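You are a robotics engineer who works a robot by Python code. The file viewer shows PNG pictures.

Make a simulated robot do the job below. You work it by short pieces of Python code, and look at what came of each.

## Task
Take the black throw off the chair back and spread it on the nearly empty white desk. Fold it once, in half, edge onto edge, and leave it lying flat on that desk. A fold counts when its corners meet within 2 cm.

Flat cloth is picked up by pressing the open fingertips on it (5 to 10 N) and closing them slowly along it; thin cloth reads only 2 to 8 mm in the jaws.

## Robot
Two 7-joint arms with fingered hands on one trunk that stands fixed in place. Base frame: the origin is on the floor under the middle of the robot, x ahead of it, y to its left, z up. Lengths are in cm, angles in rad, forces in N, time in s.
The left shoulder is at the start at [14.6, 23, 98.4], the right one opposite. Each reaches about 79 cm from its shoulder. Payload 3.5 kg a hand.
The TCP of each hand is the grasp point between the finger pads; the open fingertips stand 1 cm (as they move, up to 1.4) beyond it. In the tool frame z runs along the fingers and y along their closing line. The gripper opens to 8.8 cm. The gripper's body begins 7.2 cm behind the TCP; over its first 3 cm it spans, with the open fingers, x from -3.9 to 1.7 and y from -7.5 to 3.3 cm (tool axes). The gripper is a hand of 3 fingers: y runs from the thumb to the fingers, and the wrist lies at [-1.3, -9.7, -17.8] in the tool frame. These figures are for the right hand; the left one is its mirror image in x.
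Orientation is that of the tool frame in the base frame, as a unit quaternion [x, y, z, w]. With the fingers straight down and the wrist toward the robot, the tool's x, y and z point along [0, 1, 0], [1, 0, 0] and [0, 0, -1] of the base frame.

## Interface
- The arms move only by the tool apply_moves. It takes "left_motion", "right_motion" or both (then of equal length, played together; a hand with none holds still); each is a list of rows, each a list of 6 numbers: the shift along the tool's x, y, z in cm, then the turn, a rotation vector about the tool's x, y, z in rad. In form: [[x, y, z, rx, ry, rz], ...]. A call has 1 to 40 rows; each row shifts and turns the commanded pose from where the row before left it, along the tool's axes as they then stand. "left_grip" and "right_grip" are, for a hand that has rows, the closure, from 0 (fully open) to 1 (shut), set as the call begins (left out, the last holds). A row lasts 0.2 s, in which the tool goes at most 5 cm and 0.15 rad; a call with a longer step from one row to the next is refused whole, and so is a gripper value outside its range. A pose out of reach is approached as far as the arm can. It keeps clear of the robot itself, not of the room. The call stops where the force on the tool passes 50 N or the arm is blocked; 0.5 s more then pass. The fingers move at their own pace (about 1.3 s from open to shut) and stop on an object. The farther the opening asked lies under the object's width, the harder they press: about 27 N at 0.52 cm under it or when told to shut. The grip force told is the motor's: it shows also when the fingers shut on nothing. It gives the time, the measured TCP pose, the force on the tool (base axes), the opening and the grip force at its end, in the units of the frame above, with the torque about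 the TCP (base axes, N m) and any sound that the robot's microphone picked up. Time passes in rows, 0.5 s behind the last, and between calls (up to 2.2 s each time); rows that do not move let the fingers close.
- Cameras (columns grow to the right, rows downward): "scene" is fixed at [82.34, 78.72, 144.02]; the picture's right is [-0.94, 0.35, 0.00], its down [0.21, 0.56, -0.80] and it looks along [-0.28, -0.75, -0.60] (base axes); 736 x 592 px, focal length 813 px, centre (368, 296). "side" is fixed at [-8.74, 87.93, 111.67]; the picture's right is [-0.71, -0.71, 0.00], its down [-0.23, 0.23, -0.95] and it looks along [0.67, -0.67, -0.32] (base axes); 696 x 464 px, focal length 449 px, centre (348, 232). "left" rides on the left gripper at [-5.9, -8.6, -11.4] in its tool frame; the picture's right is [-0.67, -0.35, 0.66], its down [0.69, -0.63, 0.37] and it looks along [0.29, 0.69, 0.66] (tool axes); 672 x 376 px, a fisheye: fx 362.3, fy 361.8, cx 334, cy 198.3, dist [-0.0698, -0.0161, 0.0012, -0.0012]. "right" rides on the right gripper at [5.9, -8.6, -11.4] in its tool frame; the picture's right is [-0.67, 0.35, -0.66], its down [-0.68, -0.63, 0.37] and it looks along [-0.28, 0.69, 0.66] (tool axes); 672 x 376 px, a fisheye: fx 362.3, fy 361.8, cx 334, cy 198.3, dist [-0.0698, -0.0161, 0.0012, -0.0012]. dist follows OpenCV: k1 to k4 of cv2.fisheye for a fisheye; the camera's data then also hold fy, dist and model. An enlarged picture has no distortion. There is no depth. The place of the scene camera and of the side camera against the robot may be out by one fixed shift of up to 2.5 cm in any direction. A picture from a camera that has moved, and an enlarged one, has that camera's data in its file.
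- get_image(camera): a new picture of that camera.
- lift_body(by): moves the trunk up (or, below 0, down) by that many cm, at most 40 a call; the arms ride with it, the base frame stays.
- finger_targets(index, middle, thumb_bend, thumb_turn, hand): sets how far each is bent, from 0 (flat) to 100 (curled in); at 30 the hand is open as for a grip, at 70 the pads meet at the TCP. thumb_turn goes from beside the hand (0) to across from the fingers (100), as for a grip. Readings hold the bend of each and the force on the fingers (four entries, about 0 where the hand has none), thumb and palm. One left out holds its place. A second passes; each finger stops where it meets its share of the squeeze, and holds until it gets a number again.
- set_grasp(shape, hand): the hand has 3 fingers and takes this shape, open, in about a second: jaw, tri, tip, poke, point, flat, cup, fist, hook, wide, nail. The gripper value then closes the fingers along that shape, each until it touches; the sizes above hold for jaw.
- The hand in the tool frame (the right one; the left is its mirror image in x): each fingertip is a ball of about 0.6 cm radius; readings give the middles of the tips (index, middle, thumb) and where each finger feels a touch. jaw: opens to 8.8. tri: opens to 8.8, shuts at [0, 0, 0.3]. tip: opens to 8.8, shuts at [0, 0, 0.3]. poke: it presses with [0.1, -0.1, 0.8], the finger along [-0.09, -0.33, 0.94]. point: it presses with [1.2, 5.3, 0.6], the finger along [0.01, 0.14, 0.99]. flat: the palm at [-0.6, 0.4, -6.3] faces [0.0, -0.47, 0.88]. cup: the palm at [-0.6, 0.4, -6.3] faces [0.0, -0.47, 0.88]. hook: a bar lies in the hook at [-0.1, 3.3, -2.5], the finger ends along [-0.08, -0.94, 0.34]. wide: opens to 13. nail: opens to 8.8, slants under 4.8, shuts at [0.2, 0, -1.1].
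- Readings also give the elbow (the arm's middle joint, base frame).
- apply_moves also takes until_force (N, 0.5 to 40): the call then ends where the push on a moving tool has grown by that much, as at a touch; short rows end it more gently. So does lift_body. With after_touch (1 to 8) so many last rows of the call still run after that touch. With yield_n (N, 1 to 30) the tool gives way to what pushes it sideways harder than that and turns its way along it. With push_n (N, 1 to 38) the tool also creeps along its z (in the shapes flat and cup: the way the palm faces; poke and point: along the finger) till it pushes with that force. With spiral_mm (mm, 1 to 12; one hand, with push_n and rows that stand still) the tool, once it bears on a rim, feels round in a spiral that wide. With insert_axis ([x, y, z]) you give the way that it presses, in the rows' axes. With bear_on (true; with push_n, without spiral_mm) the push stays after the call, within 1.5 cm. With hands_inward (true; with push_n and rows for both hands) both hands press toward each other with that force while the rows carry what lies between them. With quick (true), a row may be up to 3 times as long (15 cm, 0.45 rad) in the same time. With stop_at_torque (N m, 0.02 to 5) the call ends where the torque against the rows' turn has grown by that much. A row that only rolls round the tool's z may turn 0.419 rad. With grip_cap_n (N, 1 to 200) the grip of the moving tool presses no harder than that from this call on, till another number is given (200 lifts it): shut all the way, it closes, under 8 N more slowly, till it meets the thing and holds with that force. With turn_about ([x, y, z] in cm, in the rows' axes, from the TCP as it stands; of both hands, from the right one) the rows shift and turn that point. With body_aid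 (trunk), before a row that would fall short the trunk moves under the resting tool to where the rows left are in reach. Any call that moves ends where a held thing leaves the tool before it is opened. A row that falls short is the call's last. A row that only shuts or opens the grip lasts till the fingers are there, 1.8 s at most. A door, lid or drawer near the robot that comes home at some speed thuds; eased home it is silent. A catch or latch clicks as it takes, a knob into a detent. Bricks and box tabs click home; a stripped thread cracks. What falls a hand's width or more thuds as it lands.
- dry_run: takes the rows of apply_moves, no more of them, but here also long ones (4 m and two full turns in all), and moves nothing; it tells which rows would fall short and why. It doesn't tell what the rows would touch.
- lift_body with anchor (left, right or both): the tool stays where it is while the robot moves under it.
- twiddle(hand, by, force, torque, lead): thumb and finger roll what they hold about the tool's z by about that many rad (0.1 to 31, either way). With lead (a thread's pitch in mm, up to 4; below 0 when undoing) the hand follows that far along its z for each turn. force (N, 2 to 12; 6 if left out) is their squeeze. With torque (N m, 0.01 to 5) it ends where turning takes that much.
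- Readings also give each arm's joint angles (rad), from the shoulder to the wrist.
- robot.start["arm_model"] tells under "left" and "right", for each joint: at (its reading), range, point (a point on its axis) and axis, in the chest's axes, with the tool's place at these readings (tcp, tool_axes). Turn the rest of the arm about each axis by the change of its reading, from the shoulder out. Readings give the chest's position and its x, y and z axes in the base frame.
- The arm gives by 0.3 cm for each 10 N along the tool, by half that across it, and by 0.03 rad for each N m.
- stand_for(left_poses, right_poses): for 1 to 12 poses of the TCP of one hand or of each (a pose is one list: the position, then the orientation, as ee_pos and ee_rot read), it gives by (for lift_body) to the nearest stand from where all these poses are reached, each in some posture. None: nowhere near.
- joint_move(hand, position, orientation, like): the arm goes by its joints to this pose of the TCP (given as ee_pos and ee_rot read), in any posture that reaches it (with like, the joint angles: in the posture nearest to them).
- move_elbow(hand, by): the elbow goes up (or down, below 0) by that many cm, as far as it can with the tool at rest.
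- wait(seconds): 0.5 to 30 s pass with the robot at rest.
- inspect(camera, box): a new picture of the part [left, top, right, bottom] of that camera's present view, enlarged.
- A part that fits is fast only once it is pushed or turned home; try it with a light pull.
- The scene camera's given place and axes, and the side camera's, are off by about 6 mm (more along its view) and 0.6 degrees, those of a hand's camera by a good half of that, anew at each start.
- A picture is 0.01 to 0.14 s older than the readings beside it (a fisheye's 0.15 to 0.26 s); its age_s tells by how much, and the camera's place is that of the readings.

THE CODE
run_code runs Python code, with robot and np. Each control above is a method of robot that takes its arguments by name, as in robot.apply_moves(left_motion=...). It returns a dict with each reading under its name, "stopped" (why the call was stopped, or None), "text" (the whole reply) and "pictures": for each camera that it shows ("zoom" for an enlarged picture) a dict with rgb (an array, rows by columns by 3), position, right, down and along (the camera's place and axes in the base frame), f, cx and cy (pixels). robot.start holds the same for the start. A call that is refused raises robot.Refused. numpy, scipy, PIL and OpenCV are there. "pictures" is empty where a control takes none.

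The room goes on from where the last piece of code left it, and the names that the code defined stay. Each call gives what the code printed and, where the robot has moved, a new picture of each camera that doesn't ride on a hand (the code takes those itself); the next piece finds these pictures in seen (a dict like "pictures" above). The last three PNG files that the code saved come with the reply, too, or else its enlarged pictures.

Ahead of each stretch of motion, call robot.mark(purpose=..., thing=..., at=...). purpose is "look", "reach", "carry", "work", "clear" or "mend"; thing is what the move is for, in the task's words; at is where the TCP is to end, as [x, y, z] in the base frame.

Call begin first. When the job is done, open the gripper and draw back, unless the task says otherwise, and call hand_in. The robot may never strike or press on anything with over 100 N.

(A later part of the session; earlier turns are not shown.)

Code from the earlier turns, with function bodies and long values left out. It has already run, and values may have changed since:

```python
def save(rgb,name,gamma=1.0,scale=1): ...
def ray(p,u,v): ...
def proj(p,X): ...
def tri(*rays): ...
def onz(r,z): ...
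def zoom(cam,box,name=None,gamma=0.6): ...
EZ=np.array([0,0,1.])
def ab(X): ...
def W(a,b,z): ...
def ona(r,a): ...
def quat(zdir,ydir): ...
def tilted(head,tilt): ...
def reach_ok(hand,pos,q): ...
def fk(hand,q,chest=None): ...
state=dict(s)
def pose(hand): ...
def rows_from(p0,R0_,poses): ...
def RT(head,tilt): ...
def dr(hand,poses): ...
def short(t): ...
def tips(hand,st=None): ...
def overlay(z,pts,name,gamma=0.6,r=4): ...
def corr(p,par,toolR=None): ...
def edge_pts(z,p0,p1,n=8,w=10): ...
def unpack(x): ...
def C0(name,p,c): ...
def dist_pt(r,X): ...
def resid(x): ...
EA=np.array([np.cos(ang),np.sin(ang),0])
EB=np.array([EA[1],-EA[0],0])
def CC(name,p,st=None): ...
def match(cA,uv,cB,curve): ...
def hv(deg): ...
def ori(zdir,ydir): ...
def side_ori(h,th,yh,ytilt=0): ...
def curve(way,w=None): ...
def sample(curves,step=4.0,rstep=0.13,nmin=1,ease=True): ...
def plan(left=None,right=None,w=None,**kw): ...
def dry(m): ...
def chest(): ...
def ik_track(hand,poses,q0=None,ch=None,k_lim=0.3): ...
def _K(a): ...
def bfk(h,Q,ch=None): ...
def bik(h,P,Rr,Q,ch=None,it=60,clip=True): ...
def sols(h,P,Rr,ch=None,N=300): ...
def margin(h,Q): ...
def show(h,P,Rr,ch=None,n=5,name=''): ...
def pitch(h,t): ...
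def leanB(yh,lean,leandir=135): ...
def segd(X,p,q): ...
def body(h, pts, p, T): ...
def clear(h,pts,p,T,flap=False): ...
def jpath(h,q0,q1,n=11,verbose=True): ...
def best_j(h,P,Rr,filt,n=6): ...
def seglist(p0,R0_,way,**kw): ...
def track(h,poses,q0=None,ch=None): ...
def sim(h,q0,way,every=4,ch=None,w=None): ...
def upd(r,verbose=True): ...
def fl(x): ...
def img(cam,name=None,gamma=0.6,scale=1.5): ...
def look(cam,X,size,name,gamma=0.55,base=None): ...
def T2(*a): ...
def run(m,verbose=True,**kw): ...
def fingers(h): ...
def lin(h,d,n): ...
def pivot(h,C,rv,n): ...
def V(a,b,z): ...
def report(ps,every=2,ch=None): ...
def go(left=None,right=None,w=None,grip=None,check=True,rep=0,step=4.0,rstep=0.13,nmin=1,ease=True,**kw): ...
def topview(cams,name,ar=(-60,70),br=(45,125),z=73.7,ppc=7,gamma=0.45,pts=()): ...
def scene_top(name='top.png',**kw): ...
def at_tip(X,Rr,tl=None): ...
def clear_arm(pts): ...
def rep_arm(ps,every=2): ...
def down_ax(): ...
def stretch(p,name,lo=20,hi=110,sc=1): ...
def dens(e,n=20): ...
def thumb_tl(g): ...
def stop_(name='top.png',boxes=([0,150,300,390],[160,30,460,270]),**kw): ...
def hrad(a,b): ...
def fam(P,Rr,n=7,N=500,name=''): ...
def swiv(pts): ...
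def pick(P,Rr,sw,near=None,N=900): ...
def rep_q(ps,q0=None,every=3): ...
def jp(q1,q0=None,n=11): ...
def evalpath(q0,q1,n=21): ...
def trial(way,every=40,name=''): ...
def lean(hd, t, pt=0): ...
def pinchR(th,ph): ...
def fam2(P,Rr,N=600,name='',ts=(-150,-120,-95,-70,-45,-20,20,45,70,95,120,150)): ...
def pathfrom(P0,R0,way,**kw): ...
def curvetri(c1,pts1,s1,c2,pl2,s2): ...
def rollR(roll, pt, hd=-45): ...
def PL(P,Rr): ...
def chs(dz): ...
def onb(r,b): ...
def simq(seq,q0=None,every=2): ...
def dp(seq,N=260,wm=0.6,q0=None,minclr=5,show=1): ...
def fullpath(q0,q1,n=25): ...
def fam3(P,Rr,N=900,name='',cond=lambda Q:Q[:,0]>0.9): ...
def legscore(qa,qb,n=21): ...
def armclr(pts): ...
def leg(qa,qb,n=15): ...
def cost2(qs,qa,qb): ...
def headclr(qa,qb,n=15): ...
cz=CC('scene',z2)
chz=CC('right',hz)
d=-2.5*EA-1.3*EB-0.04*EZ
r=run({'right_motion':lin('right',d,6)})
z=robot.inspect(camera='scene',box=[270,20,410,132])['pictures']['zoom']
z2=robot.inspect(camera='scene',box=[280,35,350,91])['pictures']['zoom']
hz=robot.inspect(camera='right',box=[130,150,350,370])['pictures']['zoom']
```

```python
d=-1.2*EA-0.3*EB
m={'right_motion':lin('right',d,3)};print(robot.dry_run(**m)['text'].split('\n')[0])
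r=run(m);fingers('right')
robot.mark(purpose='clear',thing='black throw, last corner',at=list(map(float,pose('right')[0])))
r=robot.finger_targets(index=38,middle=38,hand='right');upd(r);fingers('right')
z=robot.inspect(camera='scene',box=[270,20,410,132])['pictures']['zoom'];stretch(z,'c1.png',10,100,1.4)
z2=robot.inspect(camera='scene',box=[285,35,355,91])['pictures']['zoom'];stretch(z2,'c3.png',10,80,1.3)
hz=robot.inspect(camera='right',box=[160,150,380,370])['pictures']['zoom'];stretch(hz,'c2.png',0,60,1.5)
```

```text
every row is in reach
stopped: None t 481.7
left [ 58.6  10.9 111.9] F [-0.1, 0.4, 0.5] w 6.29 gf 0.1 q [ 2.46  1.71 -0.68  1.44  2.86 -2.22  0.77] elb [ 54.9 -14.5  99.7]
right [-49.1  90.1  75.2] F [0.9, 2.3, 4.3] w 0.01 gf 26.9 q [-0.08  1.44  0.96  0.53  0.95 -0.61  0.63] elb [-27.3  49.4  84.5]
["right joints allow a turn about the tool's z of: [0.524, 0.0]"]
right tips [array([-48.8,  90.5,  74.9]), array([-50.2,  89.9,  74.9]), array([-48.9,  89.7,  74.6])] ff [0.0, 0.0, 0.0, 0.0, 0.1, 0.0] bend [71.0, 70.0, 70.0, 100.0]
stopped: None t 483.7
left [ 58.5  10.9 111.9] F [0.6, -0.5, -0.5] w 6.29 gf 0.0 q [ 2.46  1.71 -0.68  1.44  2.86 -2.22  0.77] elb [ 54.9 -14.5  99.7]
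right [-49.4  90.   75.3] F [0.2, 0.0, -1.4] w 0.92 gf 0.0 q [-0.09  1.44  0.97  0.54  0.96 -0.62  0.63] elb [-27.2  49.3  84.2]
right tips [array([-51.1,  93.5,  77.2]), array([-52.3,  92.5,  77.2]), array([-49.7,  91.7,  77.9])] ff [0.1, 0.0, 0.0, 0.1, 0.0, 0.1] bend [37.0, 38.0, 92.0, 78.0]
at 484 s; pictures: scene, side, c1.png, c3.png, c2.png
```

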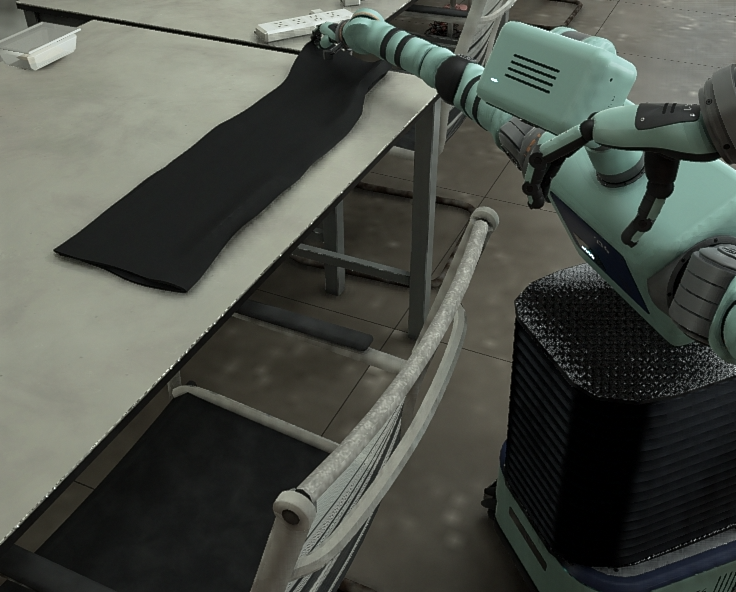

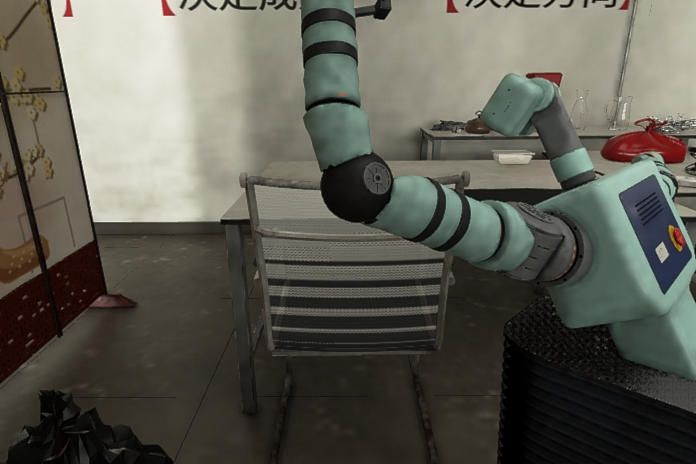

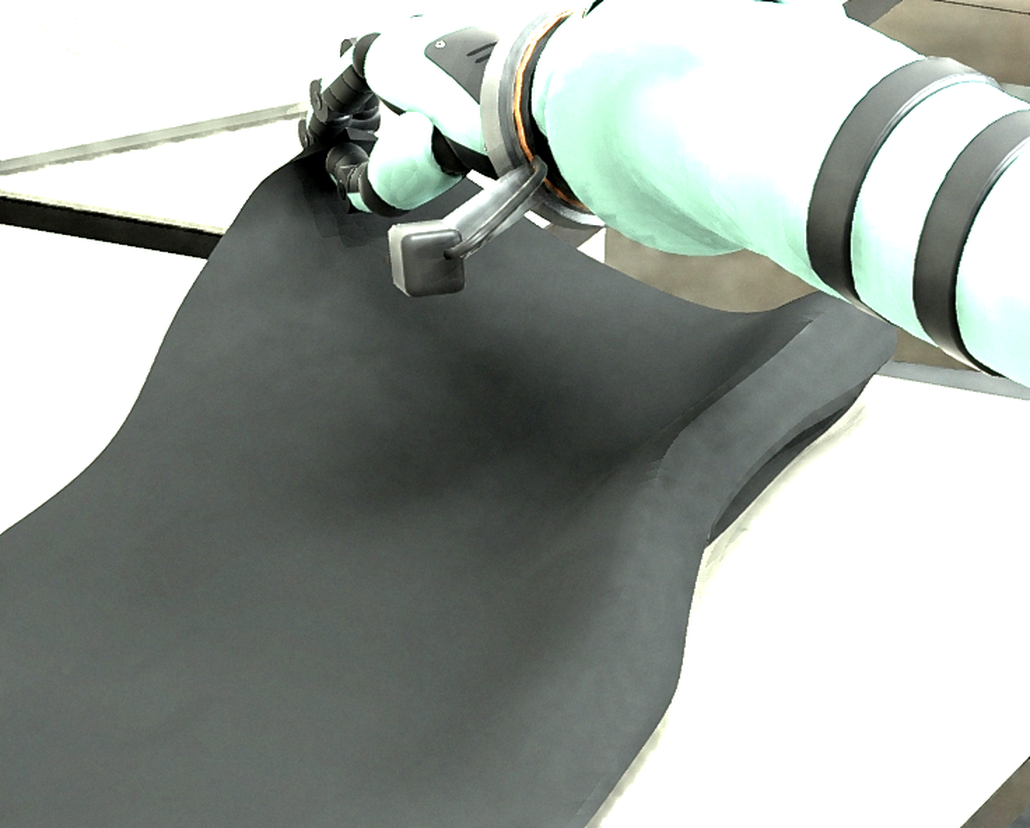

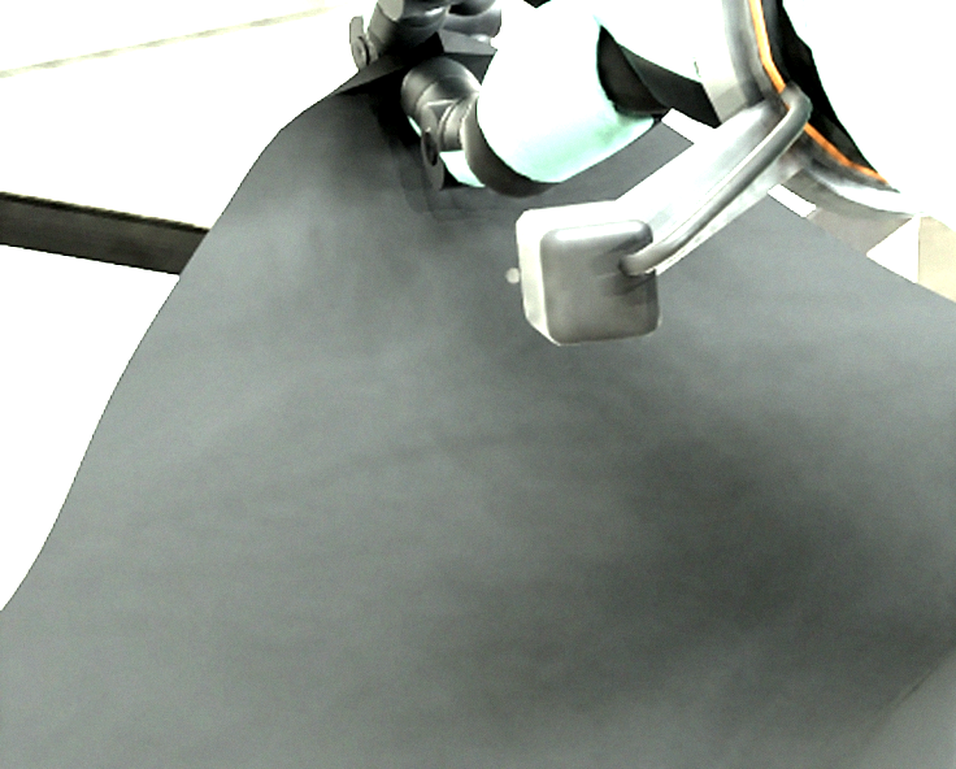

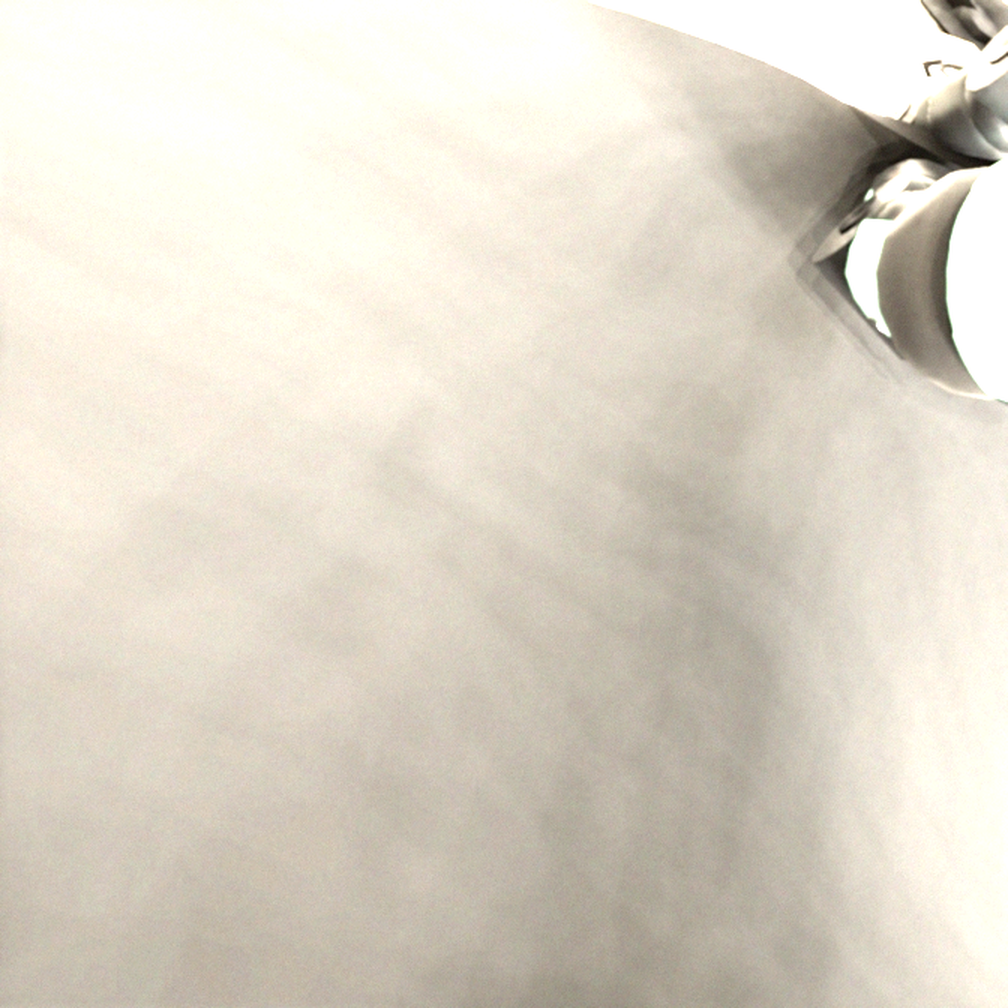

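```python
print(r['text'])
cs=stop_()
z=robot.inspect(camera='scene',box=[290,10,360,66])['pictures']['zoom'];stretch(z,'c3.png',10,80,1.3)
zd=robot.inspect(camera='scene',box=[30,210,130,290])['pictures']['zoom'];stretch(zd,'d0.png',10,120,1.3)
```

```text
time_s: 483.7
left_ee_pos: [48.98, 33.71, 111.9]
left_ee_rot: [0.903, 0.403, 0.053, 0.136]
left_ft_force: [0.6, -0.5, -0.5]
left_mean force: [0.12, -0.16, 0.17]
left_torque: [-0.01, 0.0, 0.04]
left_grip_width: 6.29
left_grip_force: 0.0
left_shape: jaw
left_bend: [42.0, 42.0, 42.0, 99.0]
left_finger forces: [0.0, 0.1, 0.0, 0.1, 0.0, 0.1]
left_fingertips: [[-0.52, 3.74, 0.39], [1.04, 3.65, 0.35], [-0.02, -3.78, 0.31]]
left_joint angles: [2.459, 1.71, -0.684, 1.435, 2.861, -2.217, 0.771]
left_elbow: [28.54, 49.14, 99.69]
right_ee_pos: [28.85, -98.52, 75.27]
right_ee_rot: [0.961, 0.085, 0.021, 0.263]
right_ft_force: [0.2, 0.0, -1.4]
right_mean force: [0.15, 0.42, 0.45]
right_torque: [-0.01, 0.01, -0.03]
right_grip_width: 0.92
right_grip_force: 0.0
right_shape: fingers
right_bend: [37.0, 38.0, 92.0, 78.0]
right_finger forces: [0.1, 0.0, 0.0, 0.1, 0.0, 0.1]
right_fingertips: [[0.54, 4.26, 0.33], [-0.97, 4.14, 0.24], [0.68, 2.73, -1.46]]
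right_joint angles: [-0.093, 1.435, 0.974, 0.543, 0.955, -0.616, 0.627]
right_elbow: [15.69, -54.13, 84.15]
trunk travel left (down, up): [0.2, 45.7]
chest position: [12.97, -0.12, 88.01]
chest axes: [[0.8535, 0.0005, -0.5211], [0.0, 1.0, 0.0009], [0.5211, -0.0007, 0.8535]]
at 484 s; pictures: top.png, c3.png, d0.png
```

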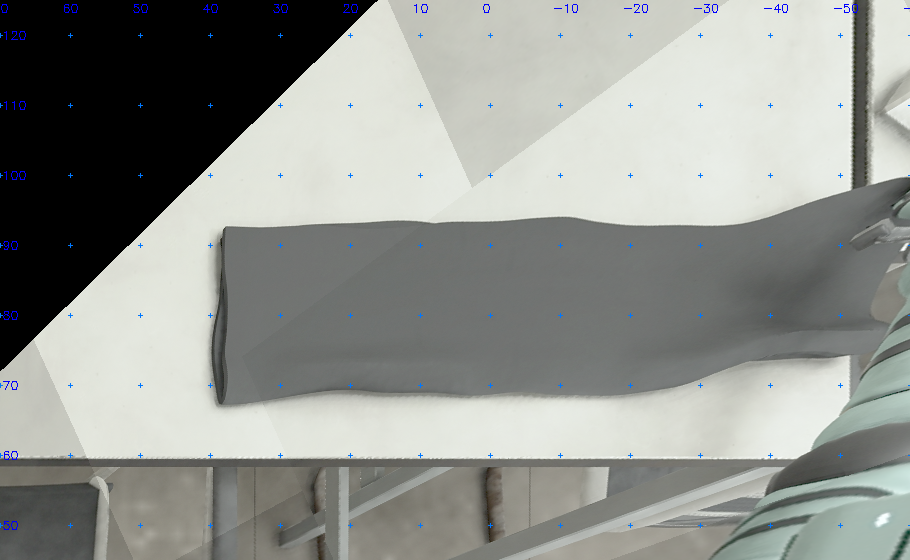

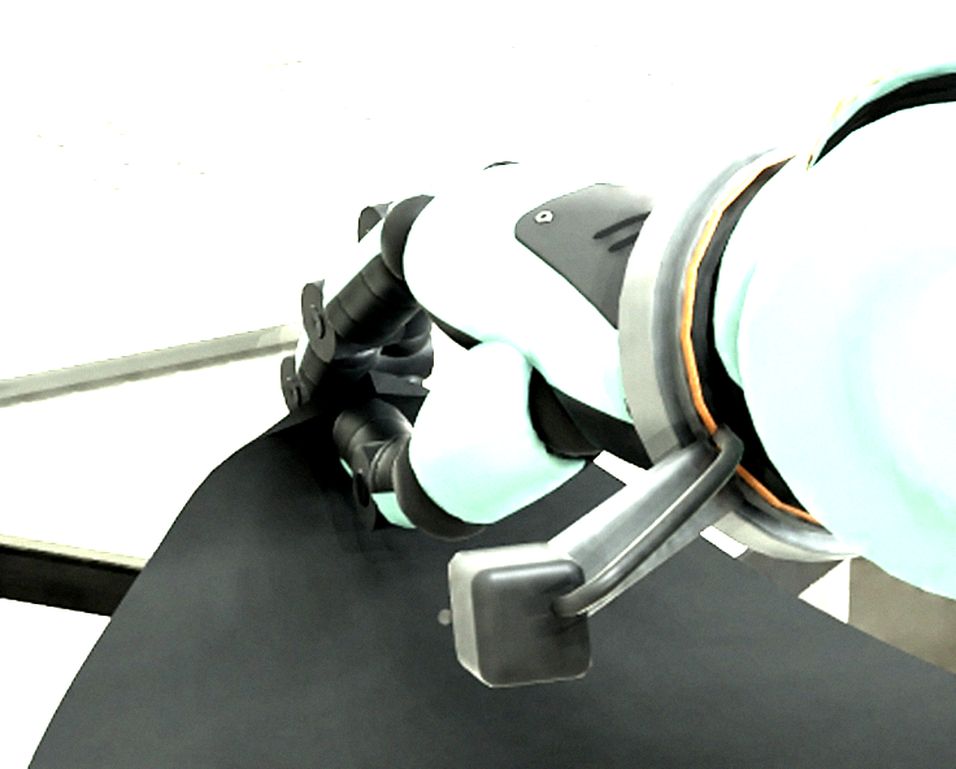

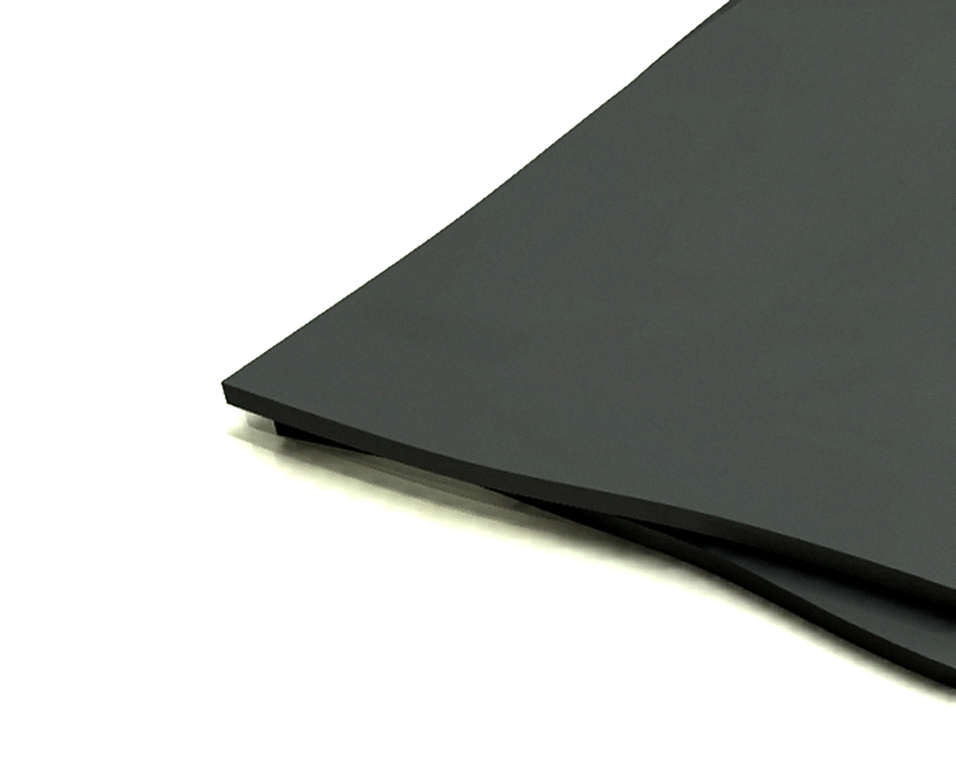

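```python
p,Rr=pose('right');tg=(p+0.6*EA-2.1*EB-1.4*EZ,Rr)
m,ps=plan(right=[tg],step=0.6);_=rep_q(ps,every=20)
robot.mark(purpose='mend',thing='black throw, last corner',at=list(map(float,tg[0])))
r=go(right=[tg],step=0.6,until_force=5);fingers('right')
z=robot.inspect(camera='scene',box=[270,20,410,132])['pictures']['zoom'];stretch(z,'c1.png',10,100,1.4)
z2=robot.inspect(camera='scene',box=[290,25,360,81])['pictures']['zoom'];stretch(z2,'c3.png',10,80,1.3)
h_=robot.get_image(camera='right')['pictures']['right'];stretch(h_,'c2.png',10,80,1.7)
```

```text
5 [-48.8  87.9  73.9] el [-30.  46.  82.] sw108 [-0.23  1.3   1.05  0.83  0.81 -0.7   0.86] e0.0 desk 4.3 chair 39.1
stopped: None t 485.3
left [ 58.5  10.9 111.9] F [-0.6, 0.4, -1.1] w 6.29 gf 0.0 q [ 2.46  1.71 -0.68  1.44  2.86 -2.22  0.77] elb [ 54.9 -14.5  99.7]
right [-48.7  87.7  73.8] F [1.2, 0.6, -0.1] w 0.93 gf 0.0 q [-0.23  1.29  1.07  0.83  0.82 -0.7   0.85] elb [-30.   45.6  82.3]
["right joints allow a turn about the tool's z of: [0.873, -0.175]"]
right tips [array([-50.4,  91.2,  75.7]), array([-51.6,  90.2,  75.7]), array([-49. ,  89.5,  76.4])] ff [0.0, 0.1, 0.0, 0.0, 0.1, 0.1] bend [37.0, 38.0, 92.0, 78.0]
at 485 s; pictures: scene, side, c1.png, c3.png, c2.png
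```

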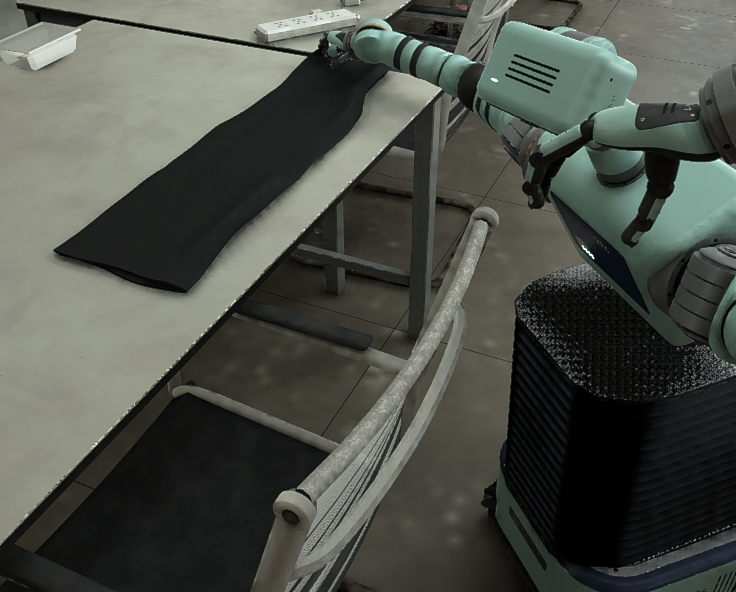

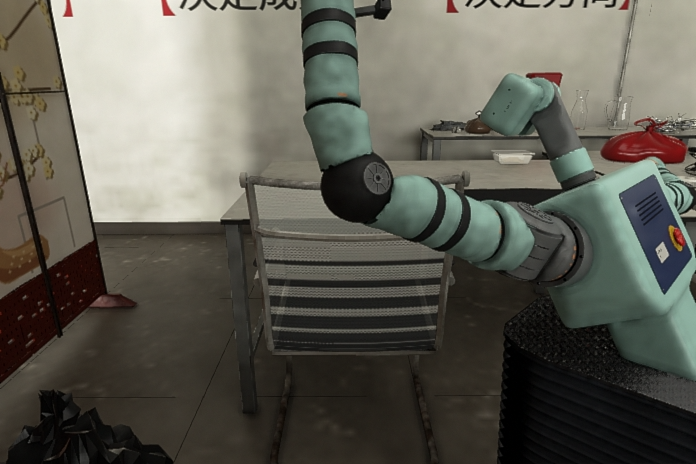

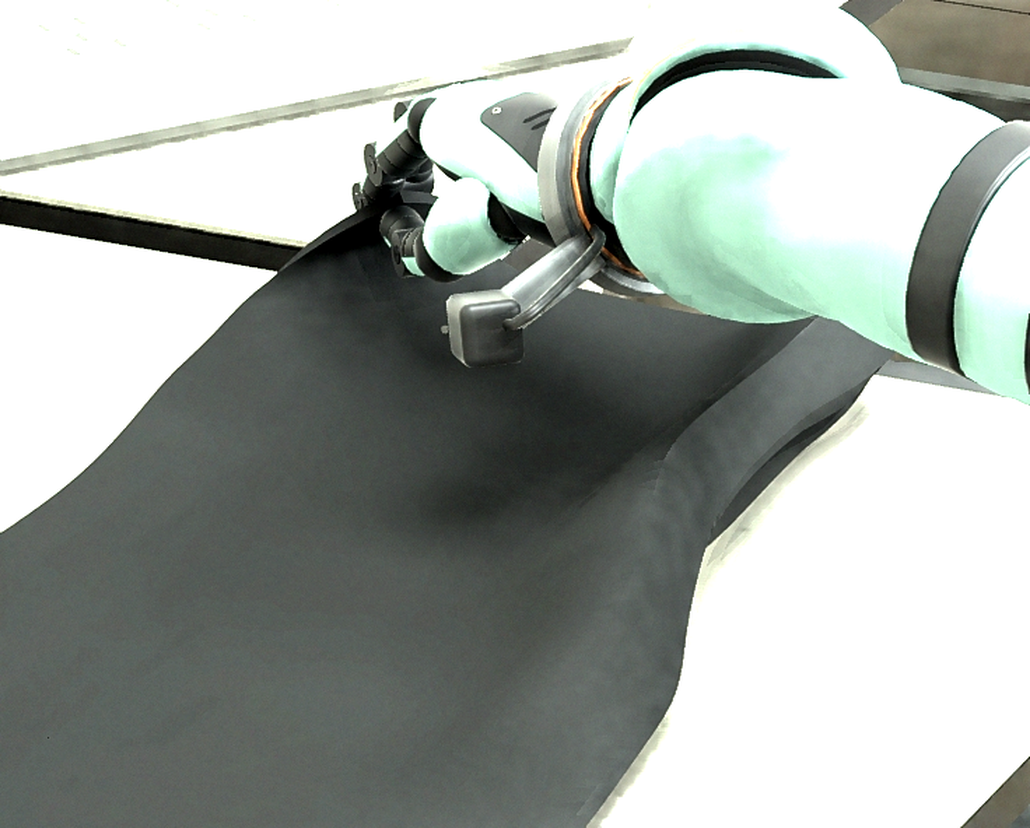

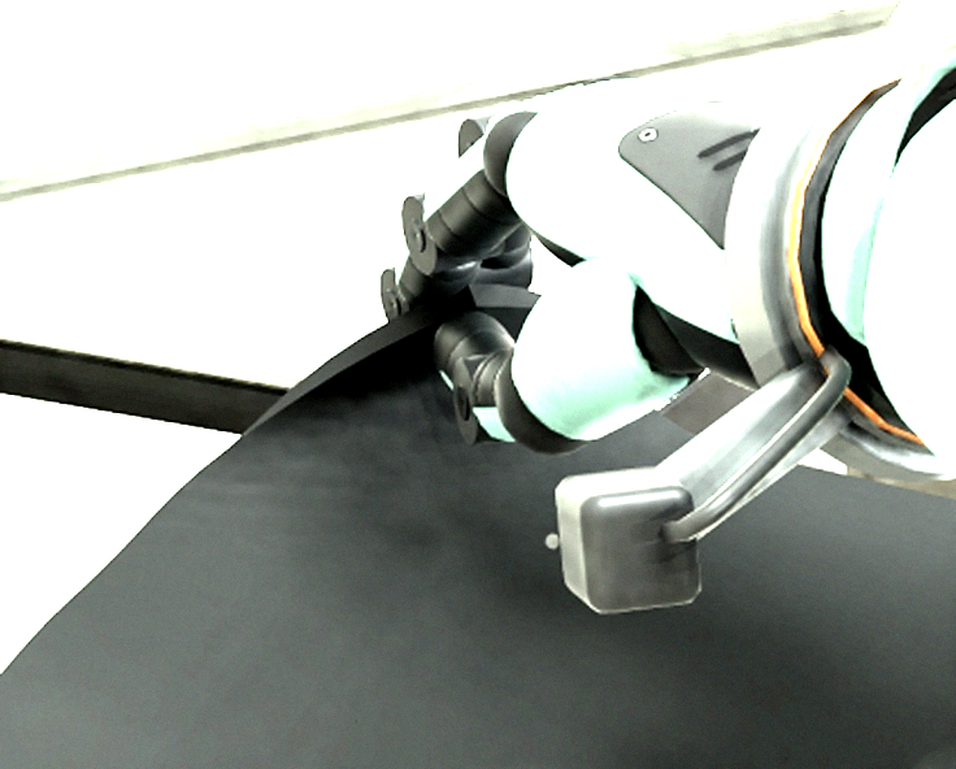

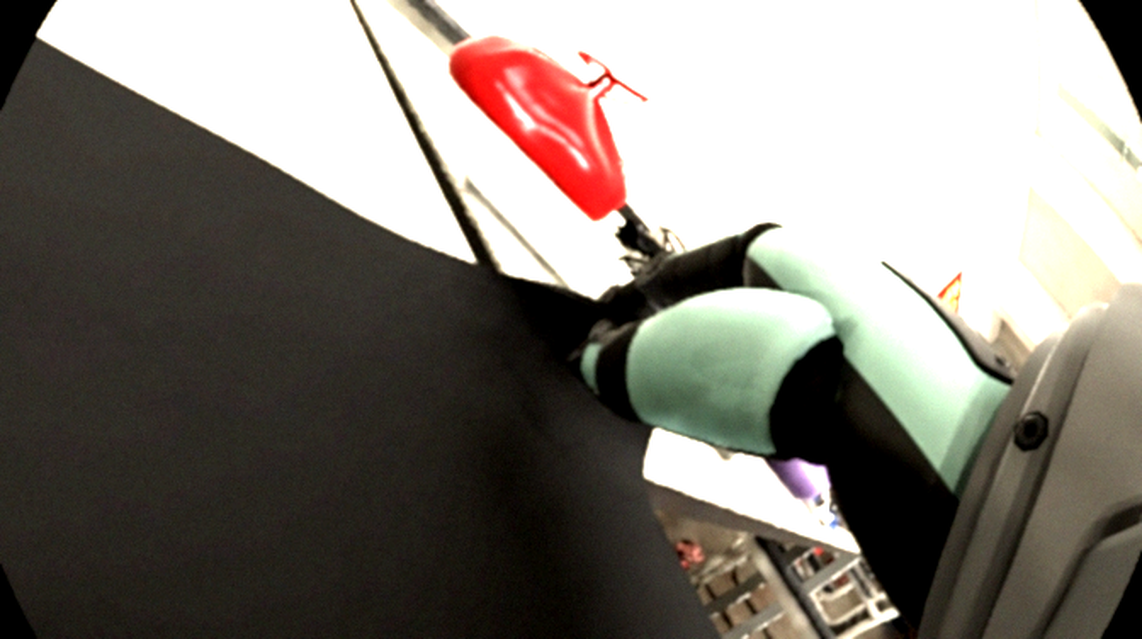

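```python
cz=CC('scene',z2)
for X in [(-51,93.3),(-51,91.5),(-50,94),(-49,94.5)]: print(X,(np.array(proj(cz,W(*X,73.9)))*1.3).round())
p,Rr=pose('right');P_rel=p.copy();tg=(p+1.0*EA-2.8*EB+0.3*EZ,Rr)
robot.mark(purpose='look',thing='black throw, lower right corner',at=list(map(float,tg[0])))
r=go(right=[tg],step=0.9);fingers('right')
z=robot.inspect(camera='scene',box=[270,20,410,132])['pictures']['zoom'];stretch(z,'c1.png',10,100,1.4)
z2=robot.inspect(camera='scene',box=[290,25,360,81])['pictures']['zoom'];stretch(z2,'c3.png',10,80,1.3)
hz=robot.inspect(camera='right',box=[170,70,390,290])['pictures']['zoom'];stretch(hz,'c2.png',0,70,1.5)
```

```text
(-51, 93.3) [329. 449.]
(-51, 91.5) [422. 465.]
(-50, 94) [266. 462.]
(-49, 94.5) [213. 478.]
stopped: None t 486.9
left [ 58.5  10.9 111.9] F [0.6, 0.2, 1.5] w 6.29 gf 0.0 q [ 2.46  1.71 -0.68  1.44  2.86 -2.22  0.77] elb [ 54.9 -14.5  99.7]
right [-47.7  85.1  73.9] F [0.2, -0.8, -0.4] w 0.93 gf 0.0 q [-0.32  1.17  1.16  1.08  0.77 -0.83  0.96] elb [-32.   42.2  81.2]
["right joints allow a turn about the tool's z of: [1.222, -0.349]"]
right tips [array([-49.5,  88.6,  75.8]), array([-50.6,  87.6,  75.8]), array([-48.1,  86.9,  76.6])] ff [0.0, 0.0, 0.0, 0.0, 0.0, 0.0] bend [37.0, 38.0, 92.0, 78.0]
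at 487 s; pictures: scene, side, c1.png, c3.png, c2.png
```

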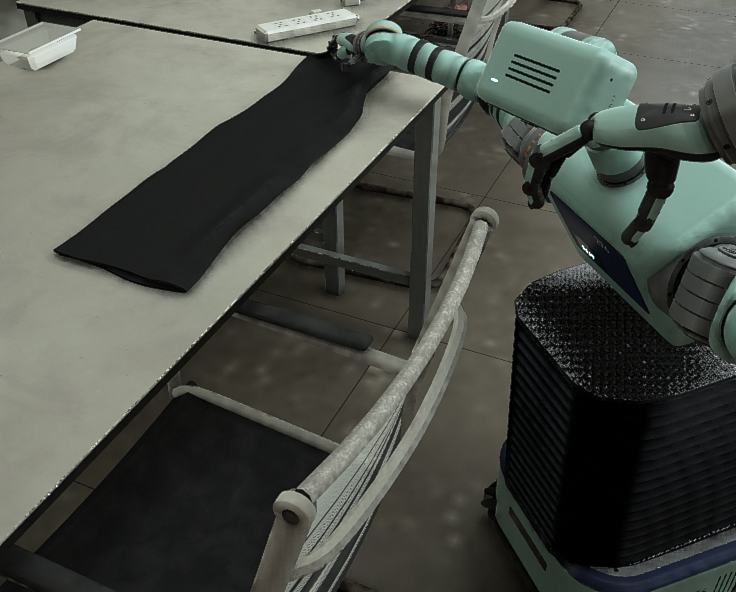

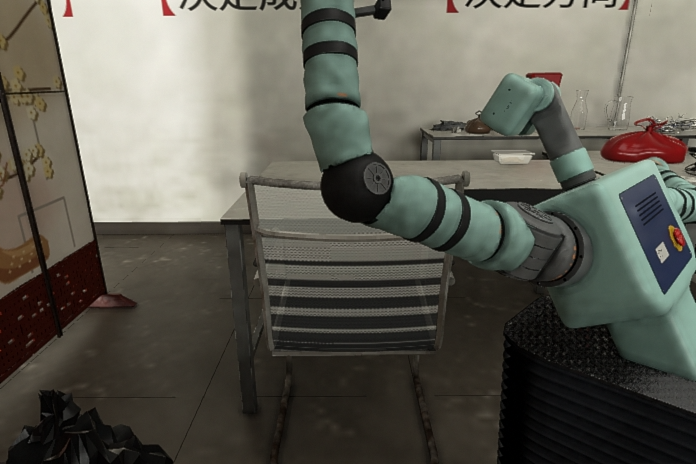

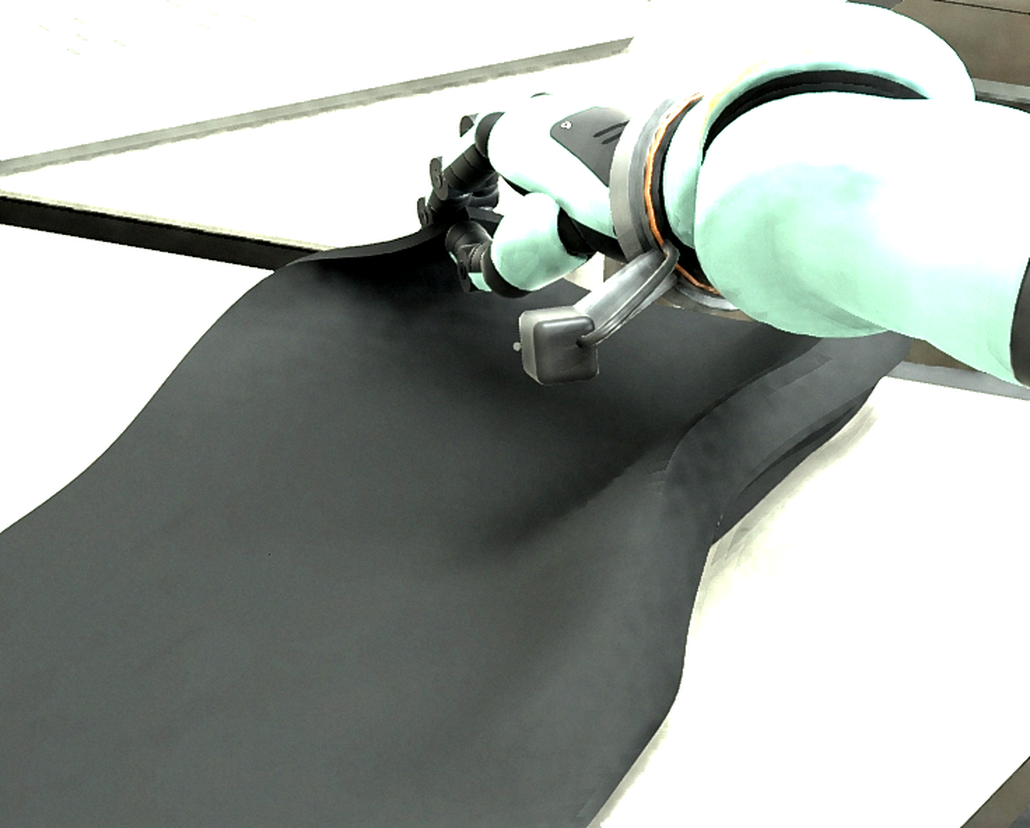

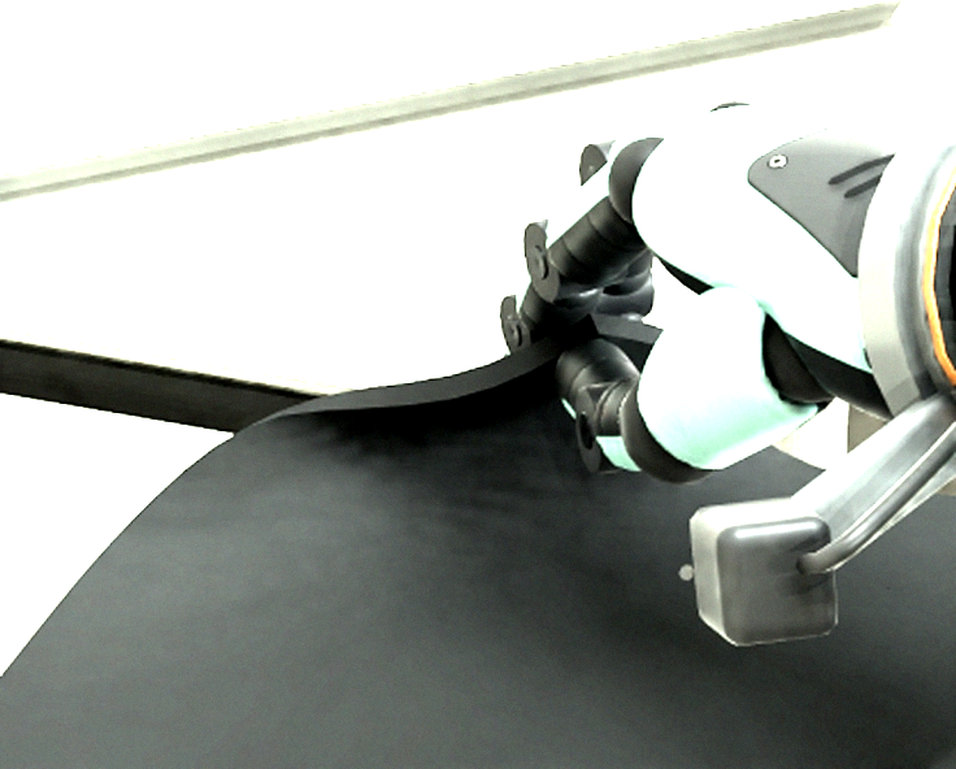

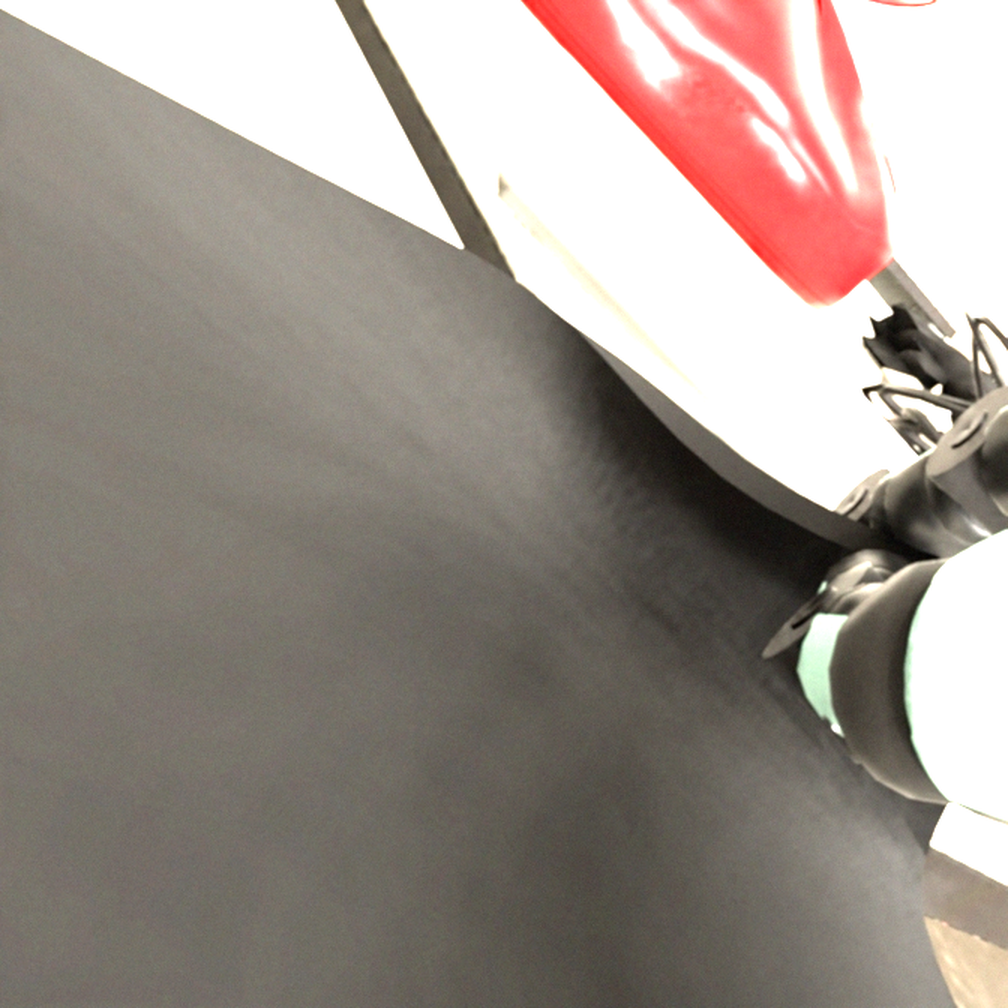

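```python
z=robot.inspect(camera='scene',box=[330,50,410,114])['pictures']['zoom'];stretch(z,'c1.png',10,75,1.4);cz=CC('scene',z)
h_=robot.get_image(camera='right')['pictures']['right'];stretch(h_,'c2.png',0,70,1.7);ch_=CC('right',h_)
print(ab(ch_['position']))
for X in [(-51,73,74),(-51,73,76),(-51,73,78),(-51,70,74),(-40,73,74),(-40,73,77),(-30,71,74)]: print(X,(np.array(proj(cz,W(*X)))*1.4).round())
```

```text
[-35.2  77.9  79.3]
(-51, 73, 74) [816. 268.]
(-51, 73, 76) [817. 158.]
(-51, 73, 78) [819.  46.]
(-51, 70, 74) [973. 294.]
(-40, 73, 74) [559. 493.]
(-40, 73, 77) [559. 322.]
(-30, 71, 74) [416. 738.]
at 487 s; pictures: c1.png, c2.png
```

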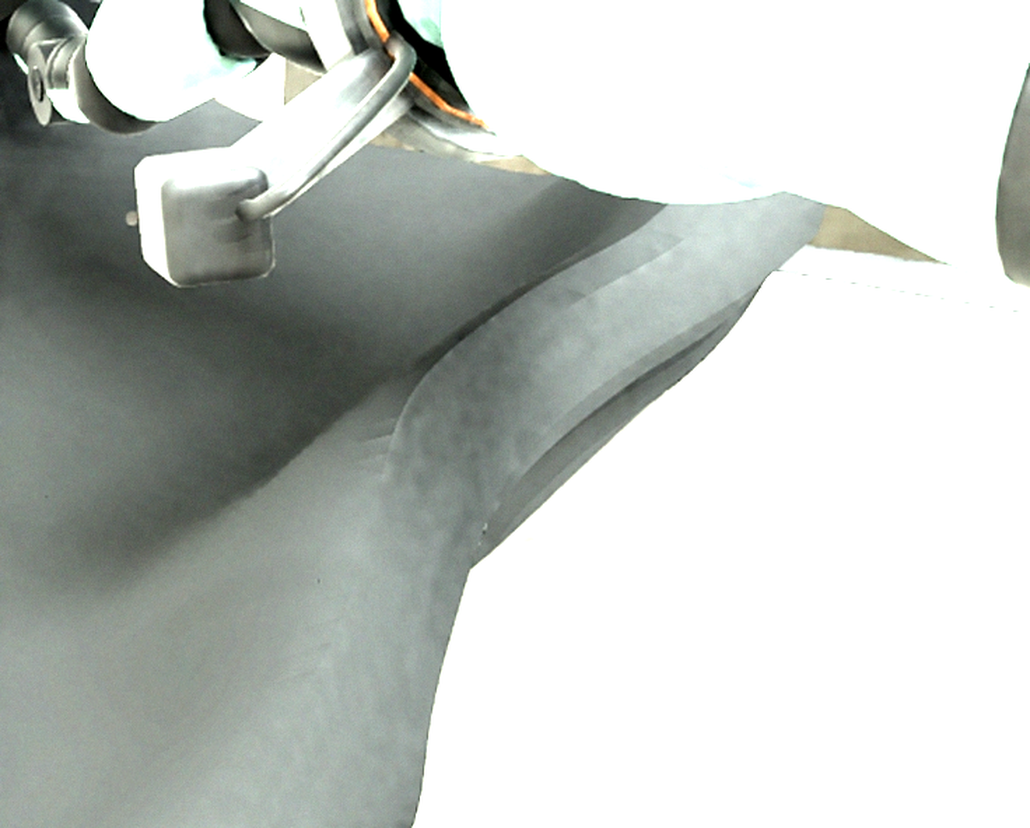

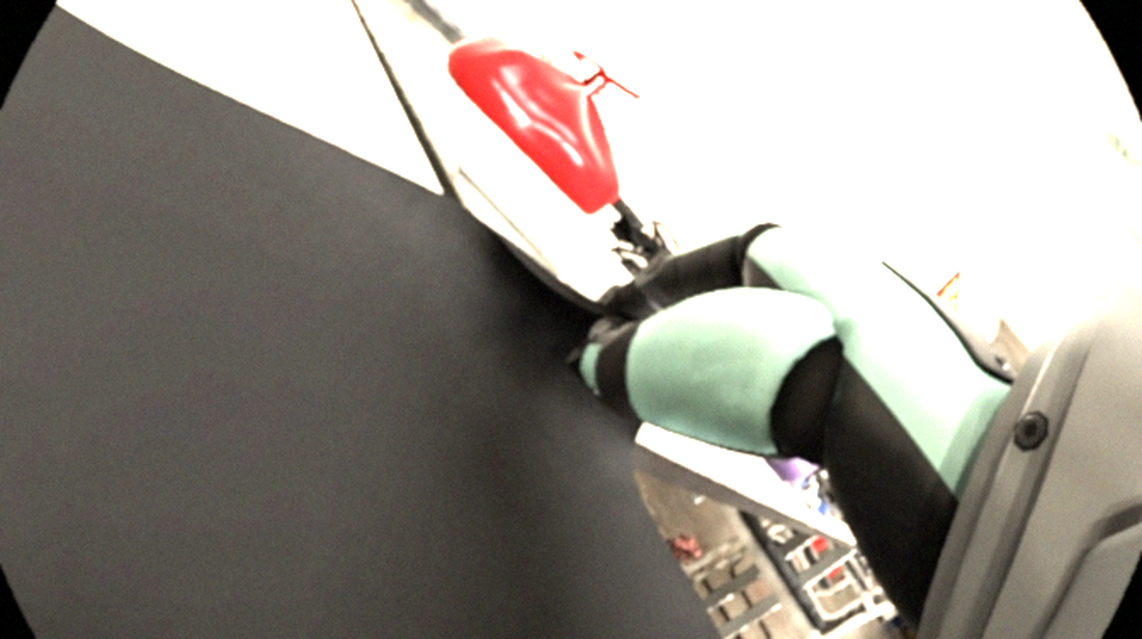

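```python
p,Rr=pose('right');tg=(p+6.0*EA-3.6*EB+0.3*EZ,Rr)
m,ps=plan(right=[tg],step=1.5);_=rep_q(ps,every=20)
robot.mark(purpose='look',thing='black throw, lower right corner',at=list(map(float,tg[0])))
r=go(right=[tg],step=1.5);fingers('right')
z=robot.inspect(camera='scene',box=[270,20,410,132])['pictures']['zoom'];stretch(z,'c1.png',10,100,1.4)
z2=robot.inspect(camera='scene',box=[290,35,360,91])['pictures']['zoom'];stretch(z2,'c3.png',10,80,1.3)
h_=robot.get_image(camera='right')['pictures']['right'];stretch(h_,'c2.png',0,70,1.7);ch_=CC('right',h_)
```

```text
5 [-41.7  81.5  74.2] el [-33.  39.  78.] sw113 [-0.33  1.01  1.2   1.5   0.7  -1.13  1.21] e0.0 desk 4.0 chair 39.8
stopped: None t 488.5
left [ 58.5  10.9 111.9] F [-0.5, 0.0, 1.1] w 6.29 gf 0.0 q [ 2.46  1.71 -0.68  1.43  2.86 -2.22  0.77] elb [ 54.9 -14.5  99.7]
right [-41.7  81.6  74.4] F [-0.3, 0.5, -0.3] w 0.93 gf 0.1 q [-0.35  1.01  1.21  1.5   0.7  -1.12  1.22] elb [-33.7  38.2  78.8]
["right joints allow a turn about the tool's z of: [1.92, -0.524]"]
right tips [array([-43.4,  85. ,  76.3]), array([-44.6,  84. ,  76.3]), array([-42. ,  83.3,  77. ])] ff [0.0, 0.1, 0.0, 0.0, 0.1, 0.0] bend [37.0, 38.0, 92.0, 78.0]
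at 489 s; pictures: scene, side, c1.png, c3.png, c2.png
```

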